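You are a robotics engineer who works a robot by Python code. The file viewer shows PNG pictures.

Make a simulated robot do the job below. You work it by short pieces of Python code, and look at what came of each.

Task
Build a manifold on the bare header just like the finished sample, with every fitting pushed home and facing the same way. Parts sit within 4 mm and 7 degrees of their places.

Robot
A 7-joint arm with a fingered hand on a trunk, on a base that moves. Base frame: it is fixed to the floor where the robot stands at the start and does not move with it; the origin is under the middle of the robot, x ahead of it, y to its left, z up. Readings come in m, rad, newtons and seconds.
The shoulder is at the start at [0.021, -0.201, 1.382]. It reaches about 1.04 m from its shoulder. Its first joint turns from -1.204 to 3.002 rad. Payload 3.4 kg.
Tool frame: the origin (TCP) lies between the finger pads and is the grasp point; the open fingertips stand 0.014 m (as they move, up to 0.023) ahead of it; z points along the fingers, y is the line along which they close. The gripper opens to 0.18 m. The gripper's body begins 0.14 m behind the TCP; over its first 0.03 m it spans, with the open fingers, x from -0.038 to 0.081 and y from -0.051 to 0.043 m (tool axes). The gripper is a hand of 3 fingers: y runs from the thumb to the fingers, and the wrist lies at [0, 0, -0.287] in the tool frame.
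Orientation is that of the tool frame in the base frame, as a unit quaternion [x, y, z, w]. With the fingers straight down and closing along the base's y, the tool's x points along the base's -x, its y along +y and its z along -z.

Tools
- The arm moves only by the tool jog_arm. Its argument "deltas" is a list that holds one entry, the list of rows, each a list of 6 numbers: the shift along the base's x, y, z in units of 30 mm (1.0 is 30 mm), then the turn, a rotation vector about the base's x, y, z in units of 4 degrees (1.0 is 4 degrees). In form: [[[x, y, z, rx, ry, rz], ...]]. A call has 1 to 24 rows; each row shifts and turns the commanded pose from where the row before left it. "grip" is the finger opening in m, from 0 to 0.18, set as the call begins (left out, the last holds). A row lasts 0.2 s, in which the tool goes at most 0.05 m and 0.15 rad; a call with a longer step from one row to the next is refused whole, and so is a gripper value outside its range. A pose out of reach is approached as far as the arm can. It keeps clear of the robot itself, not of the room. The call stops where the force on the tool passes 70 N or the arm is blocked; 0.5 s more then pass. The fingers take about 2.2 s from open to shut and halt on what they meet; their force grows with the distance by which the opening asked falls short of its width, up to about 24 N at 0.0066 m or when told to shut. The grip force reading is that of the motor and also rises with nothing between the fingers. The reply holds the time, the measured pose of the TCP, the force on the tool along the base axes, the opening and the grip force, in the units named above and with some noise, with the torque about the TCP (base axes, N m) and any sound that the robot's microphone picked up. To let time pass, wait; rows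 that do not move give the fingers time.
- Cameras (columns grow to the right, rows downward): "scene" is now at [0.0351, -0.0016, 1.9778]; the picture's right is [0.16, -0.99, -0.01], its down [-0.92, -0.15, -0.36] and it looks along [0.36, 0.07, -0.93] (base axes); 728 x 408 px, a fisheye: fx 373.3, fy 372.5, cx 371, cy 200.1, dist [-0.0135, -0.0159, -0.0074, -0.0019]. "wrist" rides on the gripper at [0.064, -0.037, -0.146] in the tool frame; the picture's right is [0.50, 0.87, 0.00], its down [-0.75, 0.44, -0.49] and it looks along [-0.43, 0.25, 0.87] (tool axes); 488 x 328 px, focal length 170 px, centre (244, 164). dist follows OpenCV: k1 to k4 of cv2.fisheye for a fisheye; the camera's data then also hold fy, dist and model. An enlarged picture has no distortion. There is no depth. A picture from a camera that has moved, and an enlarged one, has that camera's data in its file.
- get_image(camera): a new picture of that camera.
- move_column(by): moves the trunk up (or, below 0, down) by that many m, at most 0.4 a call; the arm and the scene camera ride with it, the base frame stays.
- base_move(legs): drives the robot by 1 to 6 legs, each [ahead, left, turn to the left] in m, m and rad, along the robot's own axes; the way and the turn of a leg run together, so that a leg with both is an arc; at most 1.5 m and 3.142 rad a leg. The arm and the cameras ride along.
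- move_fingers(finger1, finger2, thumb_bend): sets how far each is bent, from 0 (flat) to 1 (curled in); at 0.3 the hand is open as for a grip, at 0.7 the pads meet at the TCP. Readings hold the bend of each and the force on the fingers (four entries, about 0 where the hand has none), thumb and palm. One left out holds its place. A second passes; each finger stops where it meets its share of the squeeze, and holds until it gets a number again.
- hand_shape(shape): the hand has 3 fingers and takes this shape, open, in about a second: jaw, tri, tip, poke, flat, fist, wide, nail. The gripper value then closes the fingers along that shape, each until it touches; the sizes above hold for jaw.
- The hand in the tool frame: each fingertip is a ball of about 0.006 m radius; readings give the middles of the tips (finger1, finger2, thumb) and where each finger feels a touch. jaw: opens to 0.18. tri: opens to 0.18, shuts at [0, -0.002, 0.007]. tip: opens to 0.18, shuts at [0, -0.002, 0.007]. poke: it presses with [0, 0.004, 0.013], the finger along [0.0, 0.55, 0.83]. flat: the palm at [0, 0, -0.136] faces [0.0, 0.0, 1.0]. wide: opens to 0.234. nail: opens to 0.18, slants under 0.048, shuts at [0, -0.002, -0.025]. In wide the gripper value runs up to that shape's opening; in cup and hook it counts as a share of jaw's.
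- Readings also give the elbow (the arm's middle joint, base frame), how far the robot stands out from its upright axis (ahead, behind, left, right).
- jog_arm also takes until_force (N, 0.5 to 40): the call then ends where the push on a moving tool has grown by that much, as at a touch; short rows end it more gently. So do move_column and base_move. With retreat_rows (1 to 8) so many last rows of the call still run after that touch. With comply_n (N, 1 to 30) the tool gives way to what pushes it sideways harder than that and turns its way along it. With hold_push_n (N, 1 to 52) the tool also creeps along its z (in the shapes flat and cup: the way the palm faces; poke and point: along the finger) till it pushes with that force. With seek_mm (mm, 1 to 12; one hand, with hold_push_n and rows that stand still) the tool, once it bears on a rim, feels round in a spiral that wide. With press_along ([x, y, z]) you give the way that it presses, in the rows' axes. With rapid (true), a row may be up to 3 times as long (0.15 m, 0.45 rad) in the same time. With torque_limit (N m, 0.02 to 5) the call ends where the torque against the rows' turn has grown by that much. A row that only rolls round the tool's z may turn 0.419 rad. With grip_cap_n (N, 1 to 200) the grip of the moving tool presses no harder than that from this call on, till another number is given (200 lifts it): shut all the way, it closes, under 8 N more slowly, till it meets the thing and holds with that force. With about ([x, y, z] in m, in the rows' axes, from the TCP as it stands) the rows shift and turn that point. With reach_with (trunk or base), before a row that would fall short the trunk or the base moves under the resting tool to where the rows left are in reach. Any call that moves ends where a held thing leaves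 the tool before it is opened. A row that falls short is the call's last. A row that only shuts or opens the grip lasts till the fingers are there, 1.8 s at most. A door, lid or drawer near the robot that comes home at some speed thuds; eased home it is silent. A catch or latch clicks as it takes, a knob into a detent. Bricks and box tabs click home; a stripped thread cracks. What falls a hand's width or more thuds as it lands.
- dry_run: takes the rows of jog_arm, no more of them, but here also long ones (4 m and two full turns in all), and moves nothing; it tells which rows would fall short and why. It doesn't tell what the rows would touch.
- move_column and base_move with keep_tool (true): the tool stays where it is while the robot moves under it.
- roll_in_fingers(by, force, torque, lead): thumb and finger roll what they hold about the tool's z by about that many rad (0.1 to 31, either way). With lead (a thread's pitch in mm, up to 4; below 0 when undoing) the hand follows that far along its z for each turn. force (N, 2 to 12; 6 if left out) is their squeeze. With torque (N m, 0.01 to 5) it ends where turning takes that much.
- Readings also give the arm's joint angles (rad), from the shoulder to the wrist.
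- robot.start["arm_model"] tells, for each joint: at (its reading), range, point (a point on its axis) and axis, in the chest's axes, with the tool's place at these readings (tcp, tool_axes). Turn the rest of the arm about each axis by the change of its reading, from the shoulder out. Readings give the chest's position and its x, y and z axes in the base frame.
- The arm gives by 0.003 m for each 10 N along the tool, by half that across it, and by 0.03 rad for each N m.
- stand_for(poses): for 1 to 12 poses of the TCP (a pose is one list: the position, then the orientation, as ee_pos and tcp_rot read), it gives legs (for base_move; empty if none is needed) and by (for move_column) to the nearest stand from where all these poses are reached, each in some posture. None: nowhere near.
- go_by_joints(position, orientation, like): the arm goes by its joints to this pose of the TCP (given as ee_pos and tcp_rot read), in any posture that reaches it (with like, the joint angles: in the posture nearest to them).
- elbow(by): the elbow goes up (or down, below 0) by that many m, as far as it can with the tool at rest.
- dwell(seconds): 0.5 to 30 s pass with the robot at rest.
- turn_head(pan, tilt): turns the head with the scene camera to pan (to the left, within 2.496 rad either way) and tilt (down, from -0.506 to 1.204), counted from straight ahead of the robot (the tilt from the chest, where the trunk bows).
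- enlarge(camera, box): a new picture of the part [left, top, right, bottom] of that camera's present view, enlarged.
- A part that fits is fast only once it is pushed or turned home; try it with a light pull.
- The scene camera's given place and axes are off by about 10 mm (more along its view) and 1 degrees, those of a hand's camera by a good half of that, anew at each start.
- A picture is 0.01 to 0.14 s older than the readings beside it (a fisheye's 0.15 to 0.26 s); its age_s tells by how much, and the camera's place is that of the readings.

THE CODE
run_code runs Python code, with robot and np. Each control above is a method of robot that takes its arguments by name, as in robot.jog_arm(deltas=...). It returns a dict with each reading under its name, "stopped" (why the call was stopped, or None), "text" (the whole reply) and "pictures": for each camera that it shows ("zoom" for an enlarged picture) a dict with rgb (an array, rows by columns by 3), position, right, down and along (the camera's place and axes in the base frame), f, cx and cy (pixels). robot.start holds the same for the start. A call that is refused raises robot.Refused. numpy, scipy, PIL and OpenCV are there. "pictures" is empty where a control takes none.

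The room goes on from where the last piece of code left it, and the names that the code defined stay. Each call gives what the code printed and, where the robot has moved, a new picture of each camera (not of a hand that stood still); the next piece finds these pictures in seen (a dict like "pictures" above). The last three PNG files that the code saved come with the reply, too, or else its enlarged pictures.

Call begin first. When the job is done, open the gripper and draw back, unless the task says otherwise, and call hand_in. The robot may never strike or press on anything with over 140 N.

Request:
begin()

```text
The code runs in /workdir/runs/start0.
t: 0.0
ee_pos: [0.4102, -0.4385, 1.1118]
tcp_rot: [0.0, 1.0, 0.0, 0.0]
wrist_force: [0.3, 0.6, 0.0]
ft_torque: [-0.04, -0.02, 0.02]
opening: 0.1798
gripper_force: 0.1
shape: jaw
bend: [0.3, 0.3, 0.3]
finger forces: [0.0, 0.1, 0.1, 0.1, 0.1, 0.0]
fingertips: [[0.0831, 0.0477, 0.0064], [-0.0826, 0.0479, 0.0076], [-0.0002, -0.0957, 0.0072]]
joint angles: [1.602, 1.517, -1.539, 2.217, 1.604, -1.621, -0.869]
elbow: [0.0738, -0.585, 1.3845]
trunk travel left (down, up): [-0.488, 0.055]
robot x, y, heading: [-0.002, 0.002, 0.002]
stands out: [0.502, 0.257, 0.24, 0.664]
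chest position: [0.0031, -0.0075, 1.381]
chest axes: [[1.0, 0.0, -0.0033], [0.0, 1.0, 0.0059], [0.0033, -0.0059, 1.0]]
head pan, tilt: [0.166, 1.201]
at 0 s; pictures: scene, wrist
```

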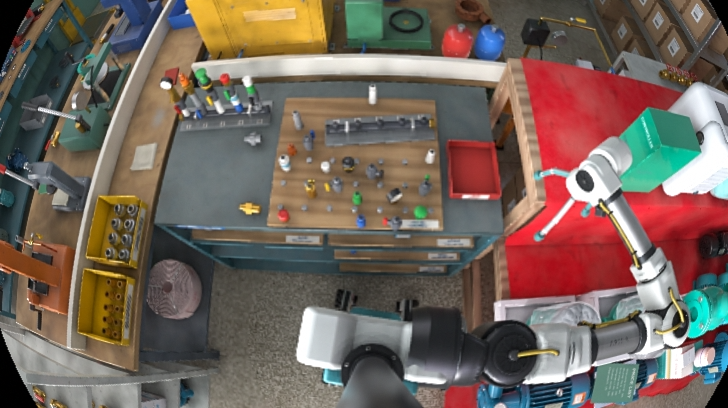

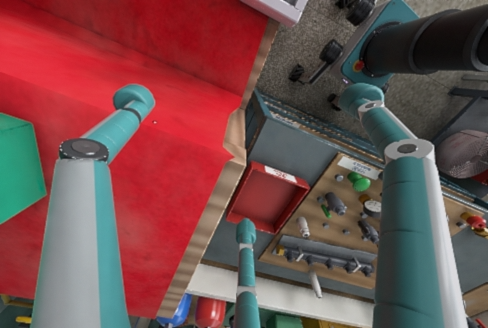

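```python
print(robot.start.keys())
print(robot.start['arm_model'])
for k,v in robot.start['pictures'].items(): print(k,{a:b for a,b in v.items() if a!='rgb'})
from PIL import Image
def save(p,n):
    Image.fromarray(p['rgb']).save(n)
z1=robot.enlarge(camera='scene',box=[150,55,290,165])['pictures']['zoom'];save(z1,'a.png')
z2=robot.enlarge(camera='scene',box=[265,75,455,165])['pictures']['zoom'];save(z2,'b.png')
z3=robot.enlarge(camera='scene',box=[265,140,455,240])['pictures']['zoom'];save(z3,'c.png')
print({a:b for a,b in z1.items() if a!='rgb'},z1['rgb'].shape)
```

```text
dict_keys(['stopped', 'text', 't', 'ee_pos', 'tcp_rot', 'wrist_force', 'ft_torque', 'opening', 'gripper_force', 'shape', 'bend', 'finger forces', 'fingertips', 'joint angles', 'elbow', 'trunk travel left (down, up)', 'robot x, y, heading', 'stands out', 'chest position', 'chest axes', 'head pan, tilt', 'pictures', 'arm_model'])
{'at': [1.60169, 1.51617, -1.53851, 2.21674, 1.60448, -1.62176, -0.8697], 'range': [[-1.15192, 2.96706], [-0.40143, 2.56563], [-2.56563, 2.56563], [0.03491, 2.51327], [-2.86234, 2.86234], [-2.00713, 2.00713], [-3.00197, 3.00197]], 'point': [[0.0178, -0.1179, 0.0013], [0.0178, -0.1928, 0.0017], [0.0241, -0.3081, 0.0026], [0.0709, -0.5752, 0.0068], [0.1782, -0.5265, 0.0135], [0.4053, -0.4214, 0.0255], [0.4055, -0.422, -0.0294]], 'axis': [[0.0, -1.0, 0.0059], [0.0325, -0.0059, -0.9995], [0.0546, -0.9985, 0.0077], [-0.0647, 0.0041, 0.9979], [0.7628, 0.6449, 0.0467], [0.6452, -0.7639, 0.0112], [0.004, -0.0113, -0.9999]], 'slides': [False, False, False, False, False, False, False], 'tcp': [0.4064, -0.4246, -0.2616], 'tool_axes': [[-1.0, -0.0003, -0.004], [-0.0002, 0.9999, -0.0113], [0.004, -0.0113, -0.9999]]}
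scene {'position': array([ 3.5100e-02, -1.6000e-03,  1.9778e+00]), 'right': array([ 0.1644, -0.9864, -0.0061]), 'down': array([-0.9199, -0.1511, -0.3618]), 'along': array([ 0.356 ,  0.0651, -0.9322]), 'f': 373.3, 'cx': 371.0, 'cy': 200.1, 'fy': 372.5, 'dist': array([-0.0135, -0.0159, -0.0074, -0.0019]), 'model': 'fisheye', 'age_s': 0.202}
wrist {'position': array([ 0.3453, -0.4753,  1.2575]), 'right': array([-0.5003,  0.8658,  0.0014]), 'down': array([0.7552, 0.4357, 0.4897]), 'along': array([ 0.4234,  0.2461, -0.8719]), 'f': 169.6, 'cx': 244.0, 'cy': 164.0, 'age_s': 0.026}
{'position': array([ 3.5100e-02, -1.6000e-03,  1.9778e+00]), 'right': array([ 0.1644, -0.9864, -0.0061]), 'down': array([-0.9199, -0.1511, -0.3618]), 'along': array([ 0.356 ,  0.0651, -0.9322]), 'f': 1433.1, 'cx': 1044.8, 'cy': 776.2, 'age_s': 0.202} (728, 728, 3)
at 0 s; pictures: a.png, b.png, c.png
```

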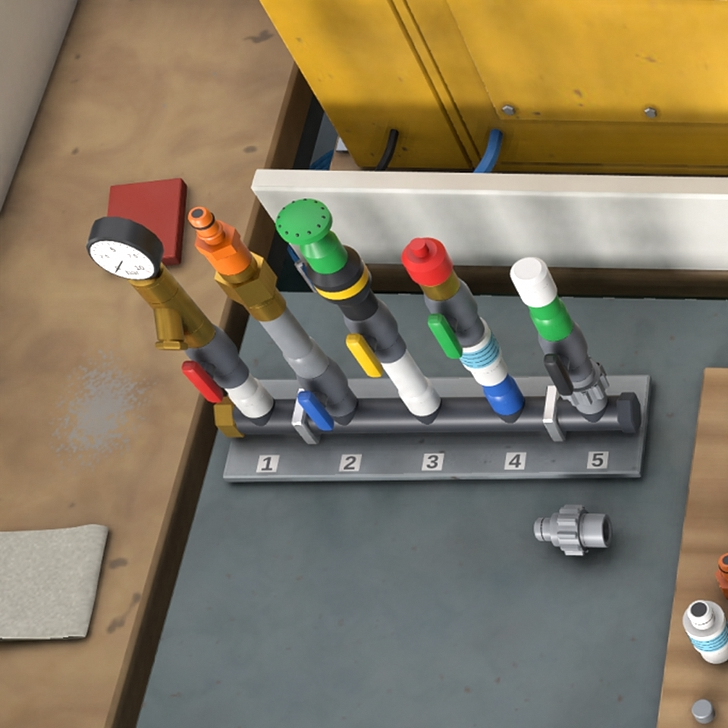

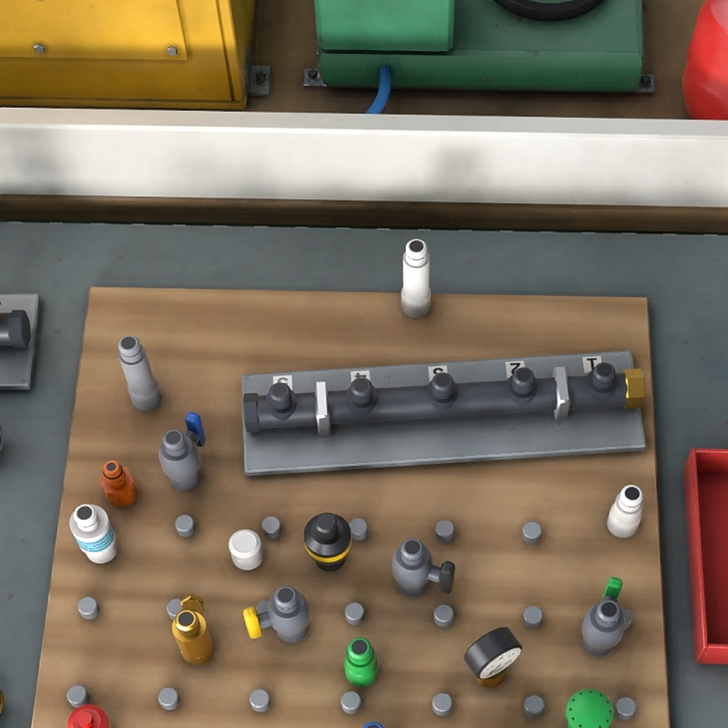

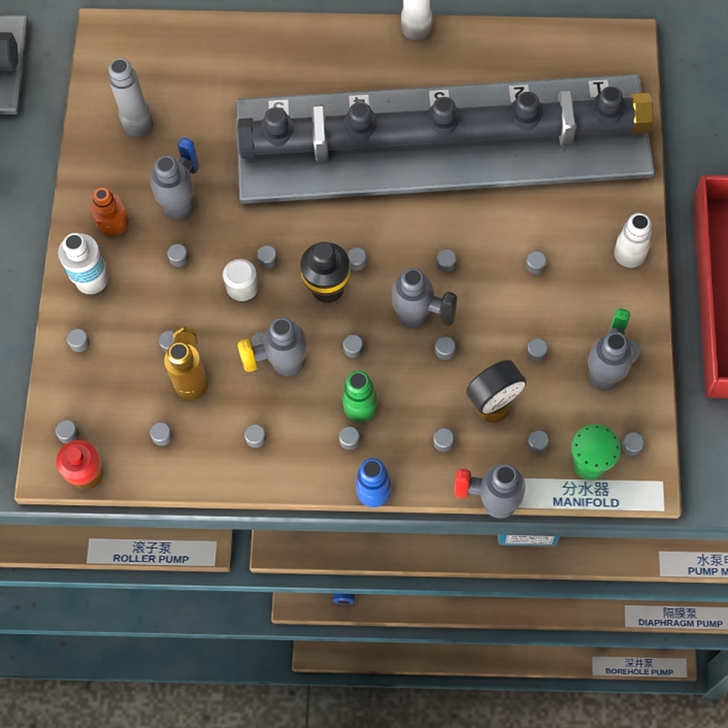

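```python
def zoom(box,n,cam='scene'):
    z=robot.enlarge(camera=cam,box=box)['pictures']['zoom'];save(z,n);return z
z1=zoom([155,62,225,132],'a.png')
z2=zoom([205,62,275,132],'b.png')
z3=zoom([210,120,310,230],'c.png')
```

```text
at 0 s; pictures: a.png, b.png, c.png
```

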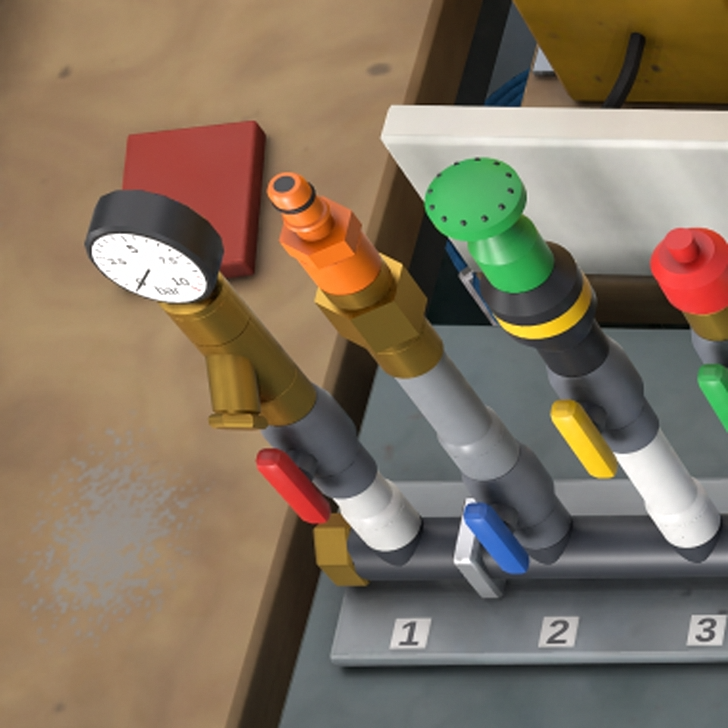

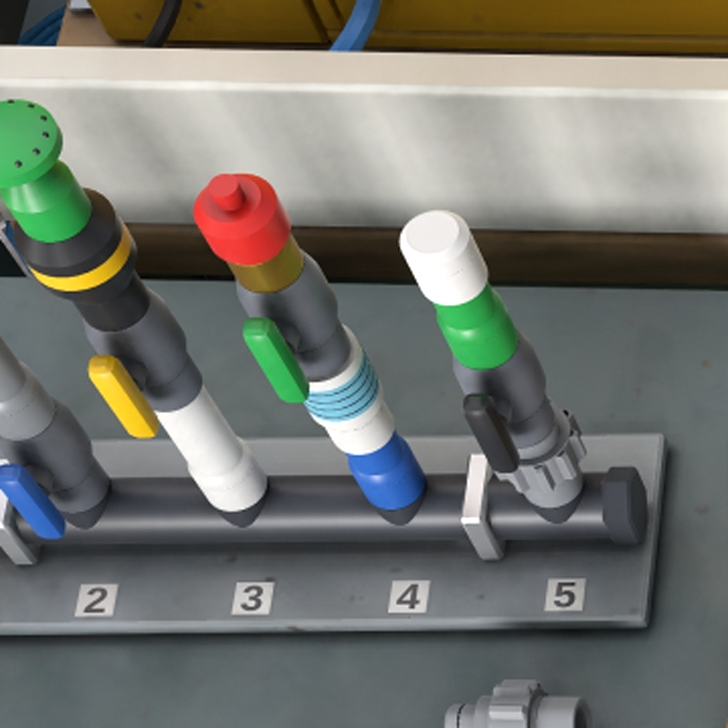

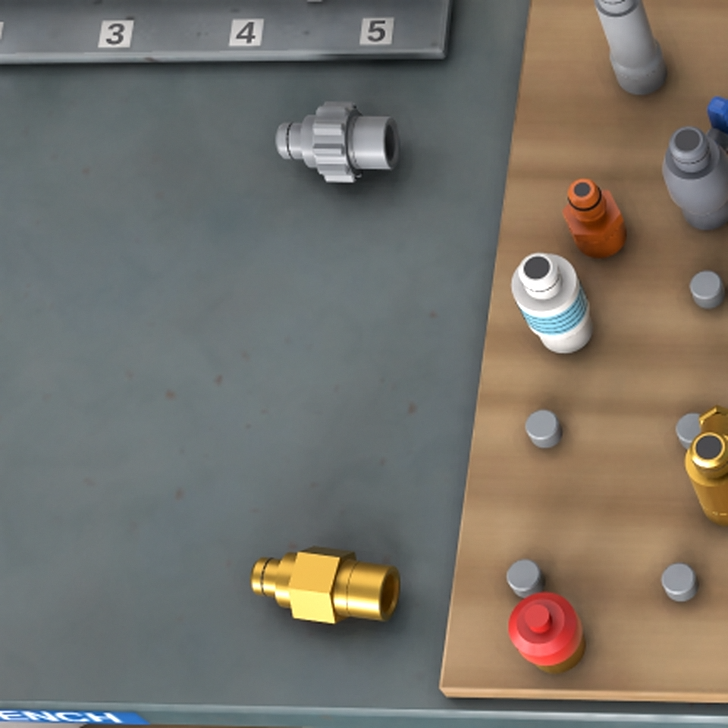

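```python
import time, cv2
from scipy.spatial.transform import Rotation as Rot
from scipy.optimize import least_squares
np.set_printoptions(precision=4,suppress=True,linewidth=160)
def ray(p,u,v):
    if p.get('model')=='fisheye':
        K=np.array([[p['f'],0,p['cx']],[0,p['fy'],p['cy']],[0,0,1]])
        x,y=cv2.fisheye.undistortPoints(np.array([[[u,v]]],float),K,np.array(p['dist'],float))[0,0]
    else:
        x=(u-p['cx'])/p['f'];y=(v-p['cy'])/p['f']
    d=np.array(p['right'])*x+np.array(p['down'])*y+np.array(p['along'])
    return np.array(p['position']),d/np.linalg.norm(d)
def proj(p,X):
    X=np.atleast_2d(np.array(X,float))-p['position']
    c=np.stack([X@p['right'],X@p['down'],X@p['along']],1)
    if p.get('model')=='fisheye':
        r=np.hypot(c[:,0],c[:,1]);th=np.arctan2(r,c[:,2]);k=p['dist']
        td=th*(1+k[0]*th**2+k[1]*th**4+k[2]*th**6+k[3]*th**8)
        return np.stack([p['f']*td*c[:,0]/r+p['cx'],p['fy']*td*c[:,1]/r+p['cy']],1)
    return np.stack([p['f']*c[:,0]/c[:,2]+p['cx'],p['f']*c[:,1]/c[:,2]+p['cy']],1)
def onz(p,u,v,z):
    o,d=ray(p,u,v);return o+d*(z-o[2])/d[2]
def tri(rays):
    A=np.zeros((3,3));b=np.zeros(3)
    for o,d in rays:
        M=np.eye(3)-np.outer(d,d);A+=M;b+=M@o
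    X=np.linalg.solve(A,b)
    return X,[float(np.linalg.norm(np.cross(X-o,d))) for o,d in rays]
S0=robot.start['pictures']['scene'];W0=robot.start['pictures']['wrist']
print('green head',tri([ray(S0,421,211),ray(W0,362,184)]))
print('board corner',tri([ray(S0,442,231),ray(W0,337,150)]))
print('tray',tri([ray(S0,501,198),ray(W0,251,161)]))
print('red table corner',tri([ray(S0,546,203),ray(W0,224,146)]))
zoom([200,110,400,310],'a.png','wrist')
zoom([440,40,640,260],'b.png')
```

```text
green head (array([ 0.4242, -0.0845,  0.9081]), [0.00832044644026255, 0.008320446440262698])
board corner (array([ 0.3912, -0.1648,  0.8485]), [0.007281957471065465, 0.007281957471065425])
tray (array([ 0.5296, -0.351 ,  0.8623]), [0.008688107590229959, 0.008688107590229964])
red table corner (array([ 0.4641, -0.4487,  1.0159]), [0.012480048336273173, 0.012480048336273072])
at 0 s; pictures: a.png, b.png
```

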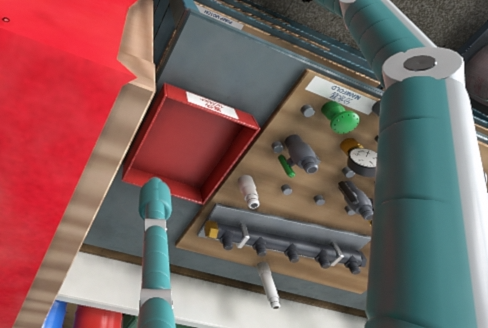

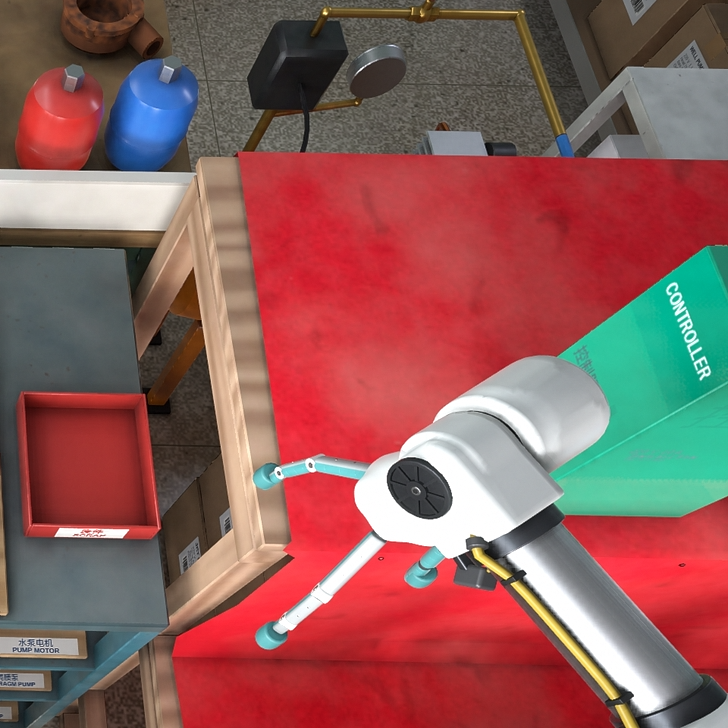

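```python
for n,(u,v) in dict(bl=(268,225),br=(442,231),tl=(285,98),tr=(437,100),h5=(340,130),h1=(426,126),s1=(198,118),s5=(262,111),union=(252,139),check=(249,208),benchL=(155,224),benchR=(503,234),benchFL=(178,82),benchFR=(487,87)).items():
    print(n,onz(S0,u,v,0.85))
LAST=robot.start
def Rof(r): return Rot.from_quat(r['tcp_rot'])
def down(yaw_deg):
    # yaw 0: tool x = -X, tool y=+Y, z=-Z
    return Rot.from_euler('z',yaw_deg,degrees=True)*Rot.from_quat([0,1,0,0])
def mkrows(p0,R0,p1,R1,step=0.03,astep=0.12,n=None):
    dp=np.array(p1,float)-np.array(p0,float);rv=(R1*R0.inv()).as_rotvec()
    if n is None: n=max(1,int(np.ceil(max(np.linalg.norm(dp)/step,np.linalg.norm(rv)/astep))))
    return [list(dp/n/0.03)+list(np.degrees(rv)/n/4) for _ in range(n)]
def brief(r):
    R=Rof(r).as_matrix()
    print('t',r['t'],'pos',np.array(r['ee_pos']),'z',R[:,2],'yaw %.1f'%np.degrees(np.arctan2(-R[0,1],R[1,1])),'F',r['wrist_force'],'open',r['opening'],'gf',r['gripper_force'],'stop',r['stopped'])
def dry(p,R,r0=None):
    r0=r0 or LAST
    return robot.dry_run(deltas=[mkrows(r0['ee_pos'],Rof(r0),p,R,n=6)])['text']
print(dry([0.45,-0.1,1.15],down(0)))
print(dry([0.55,0.0,1.1],down(0)))
print(dry([0.55,0.0,1.1],down(90)))
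print(dry([0.55,0.5,1.1],down(90)))
```

```text
bl [0.3256 0.3936 0.85  ]
br [ 0.3982 -0.1632  0.85  ]
tl [0.8267 0.471  0.85  ]
tr [ 0.9058 -0.1015  0.85  ]
h5 [0.7122 0.23   0.85  ]
h1 [ 0.78   -0.0707  0.85  ]
s1 [0.7    0.8122 0.85  ]
s5 [0.757  0.5446 0.85  ]
union [0.6317 0.5447 0.85  ]
check [0.3716 0.4754 0.85  ]
benchL [0.248  0.8313 0.85  ]
benchR [ 0.4182 -0.3686  0.85  ]
benchFL [0.8777 1.0038 0.85  ]
benchFR [ 1.016  -0.2976  0.85  ]
every row is in reach
fingertips at the last pose, as now bent (base frame): [[0.365, -0.05, 1.145], [0.531, -0.05, 1.145], [0.448, -0.194, 1.145]]
every row is in reach
fingertips at the last pose, as now bent (base frame): [[0.466, 0.05, 1.095], [0.632, 0.05, 1.095], [0.549, -0.094, 1.095]]
every row is in reach
fingertips at the last pose, as now bent (base frame): [[0.501, -0.081, 1.095], [0.501, 0.085, 1.095], [0.645, 0.002, 1.095]]
would fall short: row 5, 6 (row 5: joint 2 at its end (1 is at the shoulder); short by 0.032 m and 0.052 rad; no clear posture reaches the last pose from here; it does with the base 0.212 m ahead and 0.212 to the left; with reach_with the robot looks for a place from which the rows are in reach)
fingertips at the last pose, as now bent (base frame): [[0.501, 0.419, 1.095], [0.501, 0.585, 1.095], [0.645, 0.502, 1.095]]
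at 0 s; pictures: scene, wrist
```

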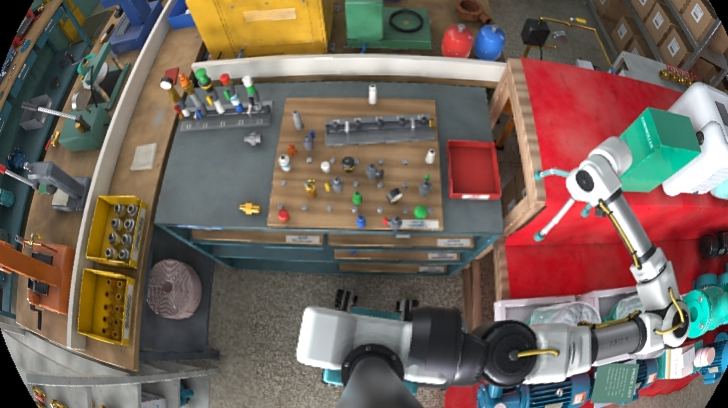

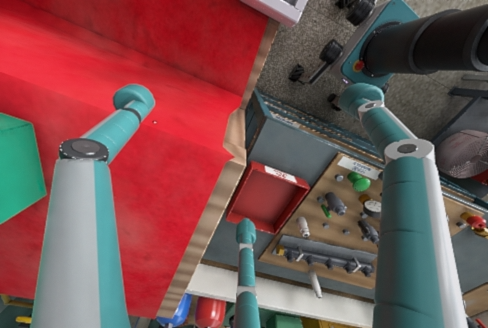

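```python
for uv in [(345,292),(407,301),(322,378),(215,268),(440,275),(208,300),(213,380)]:
    print(uv,onz(S0,*uv,0.03))
zoom([180,220,500,408],'a.png')
zoom([230,0,450,150],'b.png','wrist')
def pose(p,R): return list(map(float,p))+list(map(float,R.as_quat()))
for yaw in (0,90,180,-90):
    ps=[pose(p,down(yaw)) for p in ([0.9,0.13,0.9],[0.78,-0.07,1.1],[0.71,0.23,1.1],[0.42,-0.1,0.88],[0.38,0.35,0.88],[0.63,0.54,0.88],[0.37,0.47,0.88])]
    print(yaw,robot.stand_for(poses=ps)['text'])
```

```text
(345, 292) [0.2483 0.1836 0.03  ]
(407, 301) [ 0.2531 -0.1429  0.03  ]
(322, 378) [-0.2245  0.2207  0.03  ]
(215, 268) [0.2311 0.9338 0.03  ]
(440, 275) [ 0.4163 -0.2978  0.03  ]
(208, 300) [0.0432 0.9305 0.03  ]
(213, 380) [-0.3936  0.8071  0.03  ]
0 legs: [[0.075, 0.075, 0.0], [0.0, 0.0, 1.571]]
by: -0.1
90 legs: [[0.075, 0.075, 0.0], [0.0, 0.0, 1.571]]
by: -0.1
180 legs: [[0.075, 0.075, 0.0], [0.0, 0.0, 1.571]]
by: -0.1
-90 legs: [[0.075, 0.075, 0.0], [0.0, 0.0, 1.571]]
by: -0.1
at 0 s; pictures: scene, wrist, a.png, b.png
```

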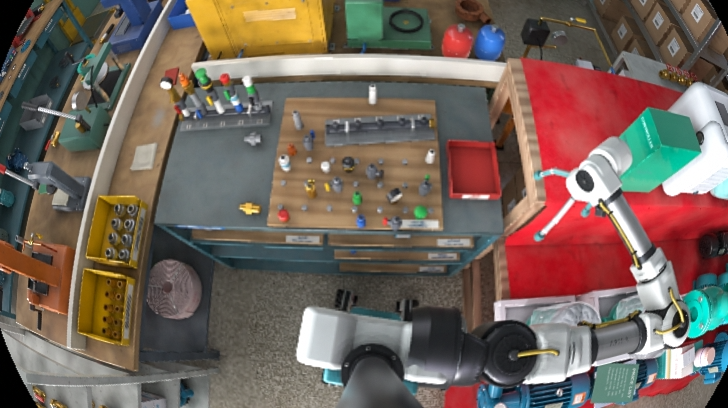

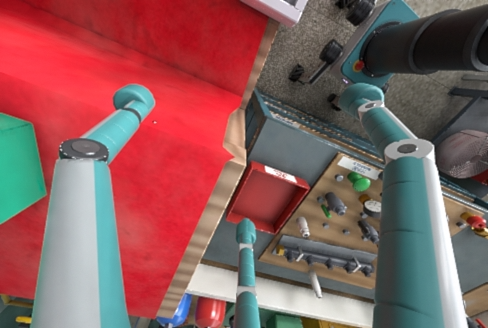

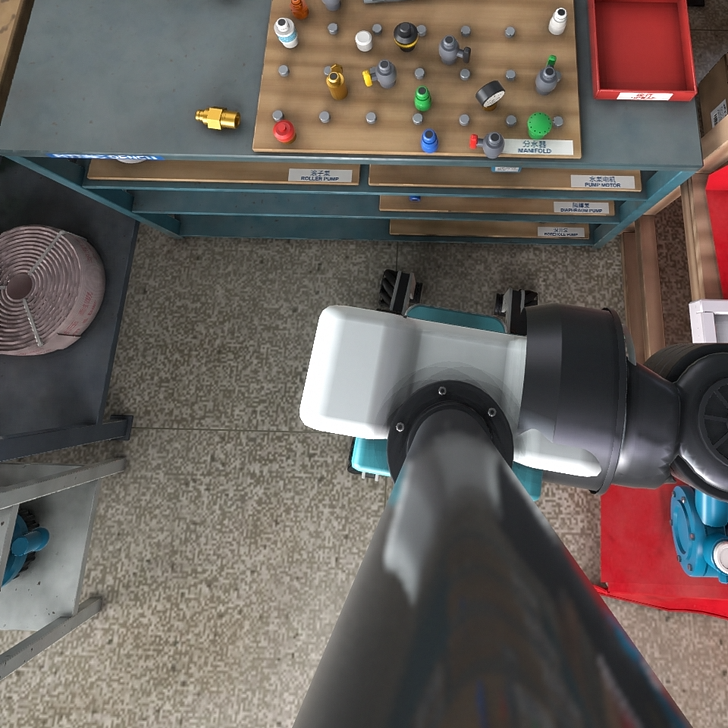

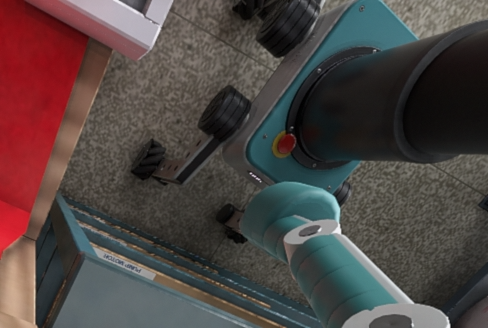

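```python
LOG=[]
def J(rows,**kw):
    global LAST
    r=robot.jog_arm(deltas=[rows],**kw);LAST=r;return r
def goto(p,R=None,step=0.04,astep=0.13,quiet=False,**kw):
    r=LAST
    R=R if R is not None else Rof(r)
    rows=mkrows(r['ee_pos'],Rof(r),p,R,step,astep)
    while rows:
        r=J(rows[:24],**kw);rows=rows[24:]
        if r['stopped']: break
    if not quiet or r['stopped']: brief(r)
    return r
r=goto([0.41,-0.4385,1.2],down(0))
r=goto([0.45,-0.05,1.15],down(0))
print(r['text'])
```

```text
t 2.1 pos [ 0.4087 -0.4365  1.2015] z [-0.002  0.002 -1.   ] yaw -0.0 F [-0.4, 0.3, -0.6] open 0.1798 gf 0.0 stop None
t 4.8 pos [ 0.4494 -0.05    1.1505] z [ 0.002 -0.002 -1.   ] yaw -0.2 F [-0.5, -0.2, -0.6] open 0.1798 gf 0.0 stop None
t: 4.8
ee_pos: [0.4494, -0.05, 1.1505]
tcp_rot: [0.002, 1.0, -0.001, 0.001]
wrist_force: [-0.5, -0.2, -0.6]
ft_torque: [-0.03, 0.03, 0.02]
opening: 0.1798
gripper_force: 0.0
shape: jaw
bend: [0.3, 0.3, 0.3]
finger forces: [0.1, 0.0, 0.0, 0.0, 0.0, 0.0]
fingertips: [[0.0831, 0.0477, 0.0064], [-0.0826, 0.0479, 0.0076], [-0.0002, -0.0957, 0.0072]]
joint angles: [1.663, 0.627, -1.497, 2.199, 1.7, -1.635, 0.009]
elbow: [0.3487, -0.401, 1.4139]
joints allow a turn about the tool's z of: [2.967, -2.967]
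trunk travel left (down, up): [-0.488, 0.055]
robot x, y, heading: [-0.0019, 0.002, 0.002]
stands out: [0.542, 0.256, 0.24, 0.472]
chest position: [0.004, -0.0044, 1.3805]
chest axes: [[1.0, 0.0, -0.0042], [0.0, 1.0, 0.0024], [0.0042, -0.0024, 1.0]]
head pan, tilt: [0.166, 1.201]
at 5 s; pictures: scene, wrist
```

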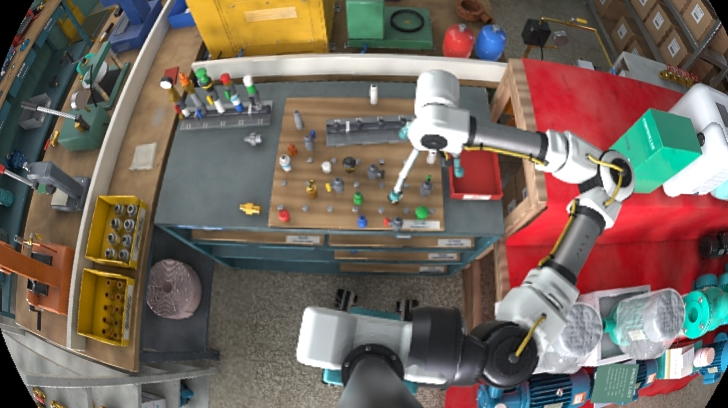

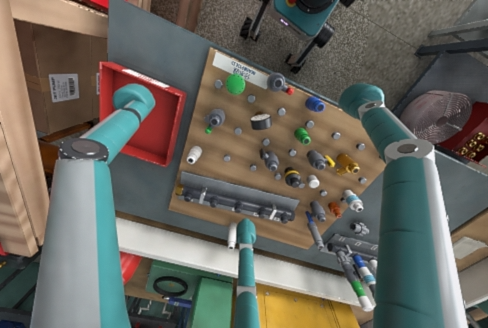

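```python
Z6=[0,0,0,0,0,0]
def grip(g,n=1,**kw):
    return J([Z6]*n,grip=g,**kw)
for sh in ['jaw','tri','tip','nail']:
    LAST=robot.hand_shape(shape=sh)
    print(sh)
    for g in [0.1,0.06,0.045,0.03,0.015]:
        r=grip(g);print(g,r['opening'],r['bend'],r['fingertips'],r['gripper_force'])
        if g==0.03:
            save(r['pictures']['wrist'],f'w_{sh}.png')
brief(r)
```

```text
jaw
0.1 0.0993 [0.48, 0.48, 0.48] [[0.048, 0.0282, 0.007], [-0.0483, 0.028, 0.007], [0.0003, -0.0552, 0.0077]] 0.0
0.06 0.0598 [0.57, 0.57, 0.57] [[0.0314, 0.0187, 0.0072], [-0.0311, 0.0176, 0.0066], [0.0, -0.0366, 0.0068]] 0.1
0.045 0.042 [0.62, 0.62, 0.61] [[0.022, 0.0134, 0.0053], [-0.0219, 0.0123, 0.0054], [0.0004, -0.0266, 0.0066]] 0.0
0.03 0.0299 [0.64, 0.64, 0.63] [[0.0182, 0.0105, 0.0071], [-0.0179, 0.0109, 0.0072], [0.0001, -0.0217, 0.0075]] 0.1
Traceback (most recent call last):
  File "code7", line 10, in <module>
    save(r['pictures']['wrist'],f'w_{sh}.png')
         ~~~~~~~~~~~~~^^^^^^^^^
KeyError: 'wrist'
at 11 s; pictures: scene, wrist
```

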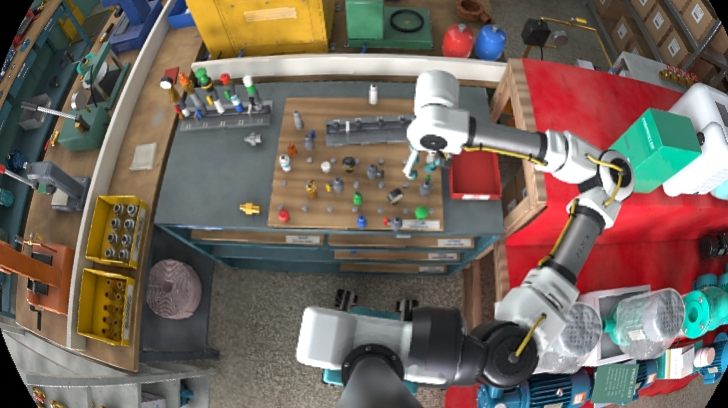

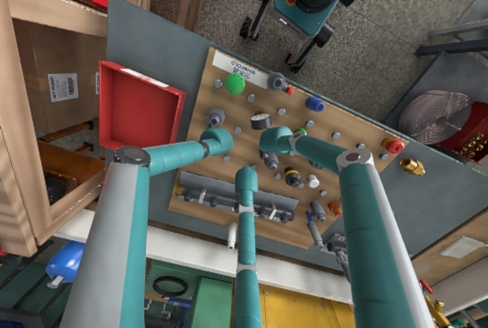

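```python
def img(cam='wrist'):
    return robot.get_image(camera=cam)['pictures'][cam]
zoom([385,110,475,200],'a.png')
for sh in ['tri','tip','nail']:
    LAST=robot.hand_shape(shape=sh)
    print(sh)
    for g in [0.1,0.06,0.03,0.015]:
        r=grip(g);print(g,r['opening'],r['bend'],r['fingertips'],r['gripper_force'])
        if g==0.03 and sh!='tri':
            save(img(),f'w_{sh}.png')
brief(r)
LAST=robot.hand_shape(shape='jaw');r=grip(0.18)
```

```text
tri
0.1 0.0995 [0.48, 0.48, 0.48] [[0.0497, 0.028, 0.0079], [-0.0493, 0.0277, 0.0084], [0.0003, -0.0556, 0.0067]] 0.0
0.06 0.0594 [0.57, 0.57, 0.57] [[0.0313, 0.0185, 0.0068], [-0.0317, 0.0181, 0.0069], [0.0004, -0.0359, 0.0071]] 0.1
0.03 0.0301 [0.64, 0.64, 0.63] [[0.0185, 0.0102, 0.007], [-0.0167, 0.0102, 0.0068], [-0.0005, -0.0207, 0.0067]] 0.1
0.015 0.015 [0.67, 0.67, 0.67] [[0.0109, 0.0056, 0.0074], [-0.0107, 0.006, 0.0072], [0.0004, -0.0137, 0.0076]] 0.1
tip
0.1 0.0986 [0.48, 0.48, 0.48] [[0.048, 0.0273, 0.007], [-0.0484, 0.0285, 0.0067], [-0.0005, -0.0563, 0.0076]] 0.2
0.06 0.0598 [0.57, 0.57, 0.57] [[0.0312, 0.0175, 0.0077], [-0.0311, 0.018, 0.0067], [0.0007, -0.0362, 0.0069]] 0.0
0.03 0.0302 [0.64, 0.64, 0.63] [[0.0181, 0.0101, 0.0077], [-0.0179, 0.0101, 0.0065], [0.0, -0.0205, 0.0066]] 0.1
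0.015 0.0142 [0.67, 0.67, 0.67] [[0.0119, 0.007, 0.0068], [-0.0103, 0.008, 0.0064], [0.0002, -0.0135, 0.0072]] 0.1
nail
0.1 0.0995 [0.48, 0.48, 0.48] [[0.0481, 0.0276, 0.0079], [-0.0478, 0.0284, 0.0081], [0.0, -0.0559, 0.0063]] 0.2
0.06 0.0601 [0.6, 0.59, 0.48] [[0.0292, 0.0168, -0.009], [-0.0299, 0.0167, -0.0088], [-0.0005, -0.0351, -0.0086]] 0.1
0.03 0.03 [0.69, 0.69, 0.48] [[0.0195, 0.0111, -0.0255], [-0.0177, 0.0102, -0.0244], [-0.0004, -0.0205, -0.0254]] 0.0
0.015 0.0147 [0.72, 0.72, 0.48] [[0.012, 0.0058, -0.0253], [-0.0118, 0.006, -0.0257], [0.0002, -0.0125, -0.025]] 0.1
t 31.8 pos [ 0.4497 -0.0497  1.15  ] z [ 0.002 -0.    -1.   ] yaw -0.1 F [1.1, 0.4, -0.1] open 0.0147 gf 0.1 stop None
at 33 s; pictures: scene, wrist, a.png, w_tip.png, w_nail.png
```

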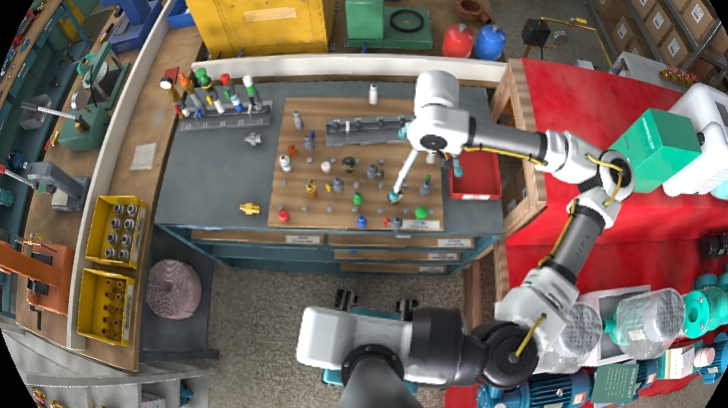

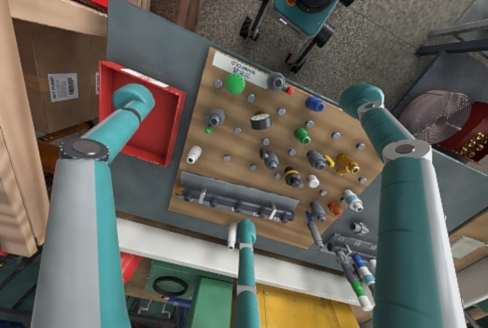

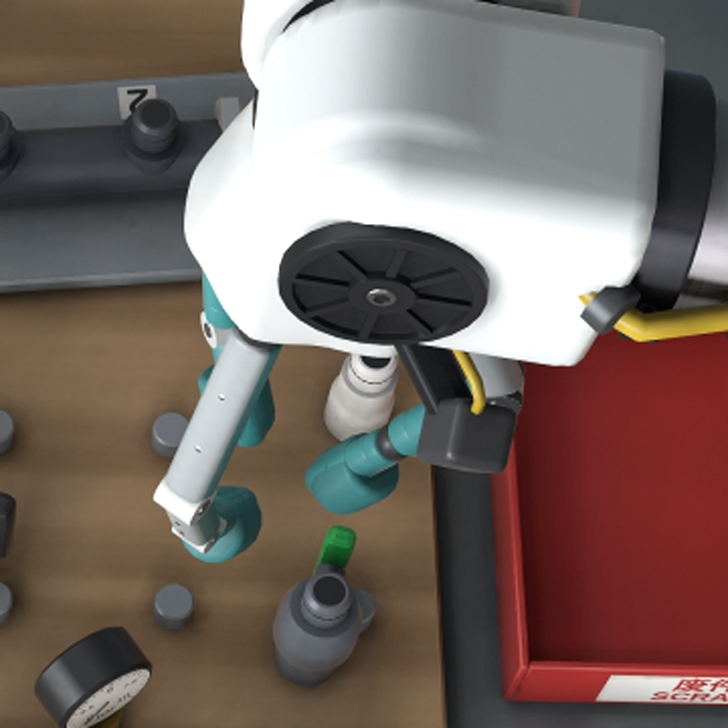

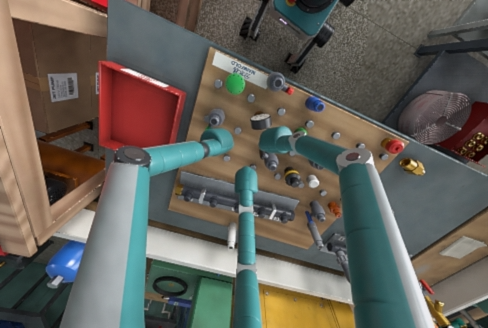

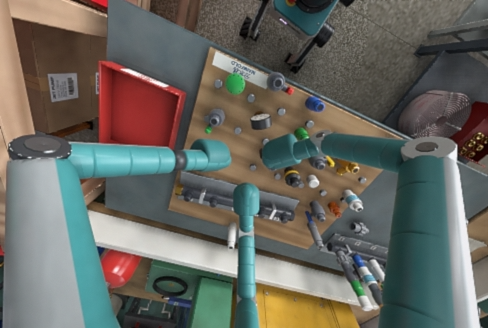

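```python
AM=robot.start['arm_model']
def fk(q,full=False):
    R=np.eye(3);t=np.zeros(3);pts=[]
    for i in range(7):
        a=np.array(AM['axis'][i]);a=a/np.linalg.norm(a);p=np.array(AM['point'][i])
        pts.append(R@p+t)
        Ri=Rot.from_rotvec(a*(q[i]-AM['at'][i])).as_matrix();ti=p-Ri@p
        t=R@ti+t;R=R@Ri
    P=R@np.array(AM['tcp'])+t;RR=R@np.array(AM['tool_axes']).T
    return (P,RR,np.array(pts)) if full else (P,RR)
q=np.array(LAST['joint angles']);P,RR,pts=fk(q,True);print(P+LAST['chest position'],LAST['ee_pos'])
for e in [0.035,0.3,0.6,0.9,1.2,1.5,2.0,2.3,2.51]:
    q2=q.copy();q2[3]=e;pts=fk(q2,True)[2];print(e,np.linalg.norm(pts[5]-pts[1]))
W1=img()
for n,a,b in [('white pipe top',(372,87),(230,247)),('board tr',(437,100),(168,210)),('board br',(442,231),(211,47)),('board tl',(285,98),(303,248))]:
    X,e=tri([ray(S0,*a),ray(W1,*b)]);print(n,X,e)
```

```text
[ 0.4487 -0.0433  1.1536] [0.4497, -0.0497, 1.1501]
0.035 0.7450658176376663
0.3 0.7542924603118696
0.6 0.7487914635111016
0.9 0.7264860772458086
1.2 0.687878376774316
1.5 0.6338377650004785
2.0 0.5129300435660028
2.3 0.42455393002280856
2.51 0.35692785286832424
white pipe top [0.8574 0.1357 0.9381] [0.0033405086220750124, 0.0033405086220752926]
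board tr [ 0.9099 -0.1016  0.8446] [0.00041546596800765164, 0.00041546596800757775]
board br [ 0.3862 -0.1595  0.8883] [0.001806442653845335, 0.0018064426538452465]
board tl [0.8441 0.4781 0.8317] [0.003965042889733167, 0.003965042889733432]
at 33 s; pictures: none, as the robot has not moved
```

```python
LAST=r=robot.base_move(legs=[[0,0.1,0],[0,0,0.138],[0.055,0.075,0]])
print(r['text'])
rs=[robot.dwell(seconds=0.5) for i in range(8)]
print(np.std([x['ee_pos'] for x in rs],0),np.std([x['tcp_rot'] for x in rs],0))
ps=[img() for i in range(5)]
print(np.array([p['position'] for p in ps]),np.array([p['along'] for p in ps]))
```

```text
t: 36.6
ee_pos: [0.4958, 0.2045, 1.1498]
tcp_rot: [-0.068, 0.998, -0.004, 0.002]
wrist_force: [0.0, 0.2, -1.1]
ft_torque: [0.02, -0.01, 0.02]
opening: 0.1802
gripper_force: 0.0
shape: jaw
bend: [0.3, 0.3, 0.29]
finger forces: [0.0, 0.1, 0.1, 0.0, 0.0, 0.0]
fingertips: [[0.0832, 0.0479, 0.0083], [-0.0848, 0.0474, 0.0089], [0.0008, -0.096, 0.007]]
joint angles: [1.665, 0.62, -1.497, 2.197, 1.7, -1.635, 0.012]
elbow: [0.4473, -0.1675, 1.4136]
trunk travel left (down, up): [-0.487, 0.056]
robot x, y, heading: [0.0437, 0.1833, 0.13]
stands out: [0.542, 0.284, 0.268, 0.462]
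chest position: [0.0488, 0.1885, 1.3813]
chest axes: [[0.9909, 0.1347, -0.0047], [-0.1347, 0.9909, -0.0032], [0.0043, 0.0038, 1.0]]
head pan, tilt: [0.166, 1.201]
[0.0004 0.0026 0.0004] [0.0008 0.     0.0011 0.0011]
[[0.4363 0.1527 1.2952]
 [0.4363 0.1527 1.2952]
 [0.4363 0.1527 1.2952]
 [0.4363 0.1527 1.2952]
 [0.4363 0.1527 1.2952]] [[ 0.3928  0.3008 -0.869 ]
 [ 0.3928  0.3008 -0.869 ]
 [ 0.3928  0.3008 -0.869 ]
 [ 0.3928  0.3008 -0.869 ]
 [ 0.3928  0.3008 -0.869 ]]
at 41 s; pictures: scene, wrist
```

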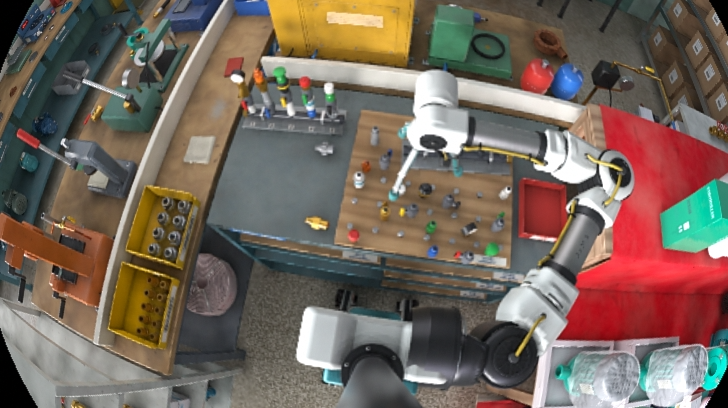

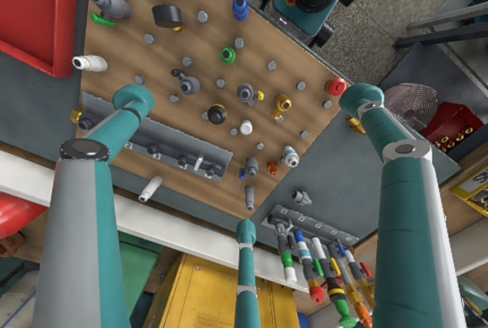

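```python
print(np.array([x['ee_pos']+x['tcp_rot']+x['chest position'] for x in rs]))
rs=[robot.dwell(seconds=0.5) for i in range(10)]
print(np.array([x['ee_pos']+x['tcp_rot']+x['chest position'] for x in rs]))
LAST=rs[-1]
t0=time.time();z=zoom([200,80,282,135],'a.png','wrist');print(time.time()-t0,{a:b for a,b in z.items() if a!='rgb'},z['rgb'].shape)
z=zoom([160,50,324,160],'b.png','wrist');print({a:b for a,b in z.items() if a!='rgb'},z['rgb'].shape)
z=zoom([260,190,390,320],'c.png','wrist');print({a:b for a,b in z.items() if a!='rgb'},z['rgb'].shape)
```

```text
[[ 0.4969  0.1921  1.1505 -0.067   0.998   0.001   0.      0.0515  0.1719  1.3813]
 [ 0.496   0.1982  1.1497 -0.066   0.998  -0.002   0.003   0.0495  0.1849  1.382 ]
 [ 0.4958  0.1985  1.1495 -0.068   0.998  -0.002   0.001   0.0508  0.1797  1.3808]
 [ 0.4965  0.1931  1.1504 -0.067   0.998   0.      0.002   0.0504  0.1799  1.3808]
 [ 0.4959  0.1998  1.1502 -0.068   0.998  -0.002   0.      0.0488  0.1824  1.3818]
 [ 0.4964  0.1954  1.1509 -0.067   0.998   0.      0.002   0.0498  0.1781  1.3802]
 [ 0.4963  0.1987  1.1506 -0.066   0.998  -0.001   0.001   0.0506  0.1817  1.3809]
 [ 0.4968  0.1967  1.1504 -0.066   0.998   0.      0.      0.0492  0.1819  1.3796]]
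[[ 0.4968  0.1969  1.1504 -0.066   0.998   0.      0.      0.0492  0.1818  1.3796]
 [ 0.4968  0.1969  1.1504 -0.066   0.998   0.      0.001   0.0492  0.1817  1.3796]
 [ 0.4968  0.197   1.1504 -0.066   0.998   0.      0.001   0.0492  0.1817  1.3796]
 [ 0.4968  0.197   1.1504 -0.066   0.998   0.      0.001   0.0492  0.1818  1.3796]
 [ 0.4968  0.197   1.1504 -0.066   0.998   0.      0.      0.0492  0.1818  1.3796]
 [ 0.4968  0.1969  1.1504 -0.066   0.998   0.      0.      0.0492  0.1818  1.3796]
 [ 0.4968  0.1969  1.1504 -0.066   0.998   0.      0.      0.0492  0.1818  1.3796]
 [ 0.4968  0.1969  1.1504 -0.066   0.998   0.      0.      0.0492  0.1817  1.3796]
 [ 0.4968  0.197   1.1504 -0.066   0.998   0.      0.      0.0492  0.1818  1.3796]
 [ 0.4968  0.197   1.1504 -0.066   0.998   0.      0.      0.0492  0.1818  1.3796]]
1.6937427520751953 {'position': array([0.4363, 0.1529, 1.2953]), 'right': array([-0.6125,  0.7904, -0.0035]), 'down': array([0.6859, 0.5337, 0.4946]), 'along': array([ 0.3928,  0.3006, -0.8691]), 'f': 1009.2, 'cx': 261.9, 'cy': 500.2, 'age_s': 0.041} (328, 488, 3)
{'position': array([0.4363, 0.1529, 1.2953]), 'right': array([-0.6125,  0.7904, -0.0035]), 'down': array([0.6859, 0.5337, 0.4946]), 'along': array([ 0.3928,  0.3006, -0.8691]), 'f': 504.6, 'cx': 250.0, 'cy': 339.6, 'age_s': 0.041} (328, 488, 3)
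{'position': array([0.4363, 0.1529, 1.2953]), 'right': array([-0.6125,  0.7904, -0.0035]), 'down': array([0.6859, 0.5337, 0.4946]), 'along': array([ 0.3928,  0.3006, -0.8691]), 'f': 427.9, 'cx': 39.6, 'cy': -65.6, 'age_s': 0.041} (328, 488, 3)
at 46 s; pictures: scene, wrist, a.png, b.png, c.png
```

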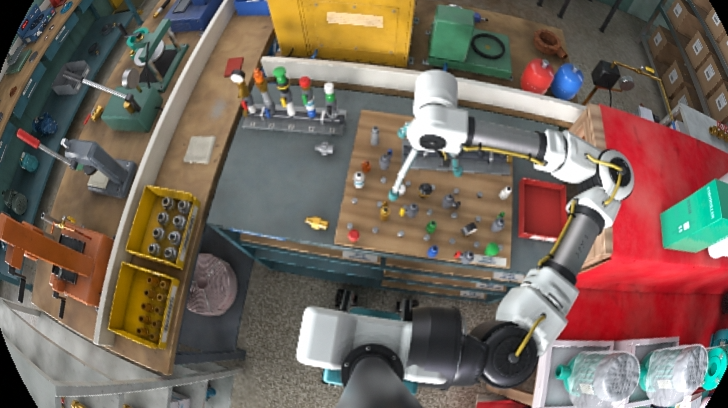

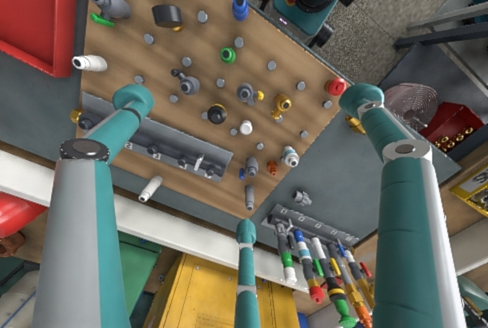

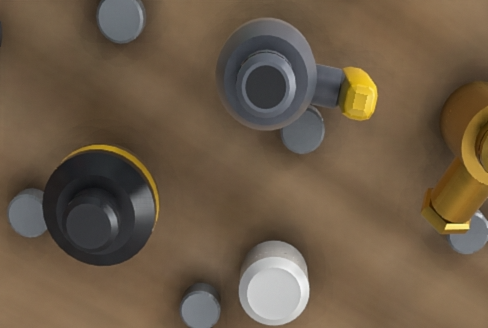

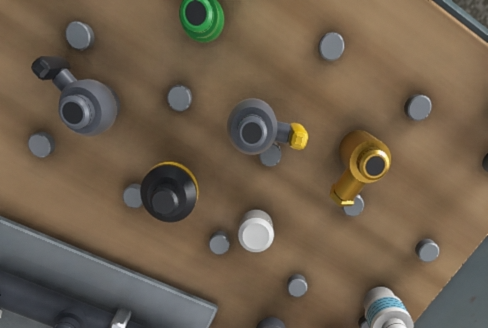

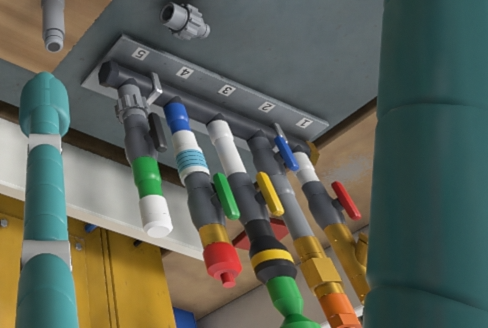

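```python
def settle(maxn=10,tol=0.0003):
    global LAST
    a=robot.dwell(seconds=0.5)
    k=0
    for i in range(maxn):
        b=robot.dwell(seconds=0.5)
        d=np.linalg.norm(np.array(a['ee_pos'])-b['ee_pos']);a=b
        k=k+1 if d<tol else 0
        if k>=1: break
    LAST=a;return a
F0=169.6
def mosaic(k=3,box=(0,0,488,328)):
    W,H=488/k,328/k
    nx=int(np.ceil((box[2]-box[0])/W-1e-6));ny=int(np.ceil((box[3]-box[1])/H-1e-6))
    can=np.zeros((int(328*k),int(488*k),3),np.uint8);out=None
    for j in range(ny):
        for i in range(nx):
            l=min(box[0]+i*W,488-W);t=min(box[1]+j*H,328-H)
            z=robot.enlarge(camera='wrist',box=[l,t,l+W,t+H])['pictures']['zoom']
            s=F0*k/z['f']
            M=np.array([[s,0,244*k-s*z['cx']+0.5*s-0.5],[0,s,164*k-s*z['cy']+0.5*s-0.5]])
            w=cv2.warpAffine(z['rgb'],M,can.shape[1::-1],flags=cv2.INTER_LINEAR,borderMode=cv2.BORDER_REPLICATE)
            m=cv2.warpAffine(np.ones((z['rgb'].shape[0]+2,z['rgb'].shape[1]+2),np.uint8),M-np.array([[0,0,s],[0,0,s]]),can.shape[1::-1],flags=cv2.INTER_NEAREST)>0
            can[m]=w[m]
            out=dict(z)
    out.update(rgb=can,f=F0*k,cx=244*k-0.5,cy=164*k-0.5,ee=np.array(LAST['ee_pos']),q=np.array(LAST['tcp_rot']))
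    return out
VIEWS=[]
def view(p,R,k=3):
    r=goto(p,R)
    assert not r['stopped']
    settle();m=mosaic(k);VIEWS.append(m);return m
t0=time.time()
print(dry([0.55,0.1,1.05],down(8)))
m=view([0.55,0.1,1.05],down(8));save(m,'a.png')
print(time.time()-t0)
```

```text
every row is in reach
fingertips at the last pose, as now bent (base frame): [[0.461, 0.135, 1.041], [0.626, 0.159, 1.042], [0.563, 0.004, 1.043]]
t 47.1 pos [0.5498 0.0999 1.0488] z [-0.0017 -0.0041 -1.    ] yaw 8.3 F [0.6, 0.6, 0.2] open 0.1802 gf 0.0 stop None
12.98830270767212
at 48 s; pictures: scene, wrist, a.png
```

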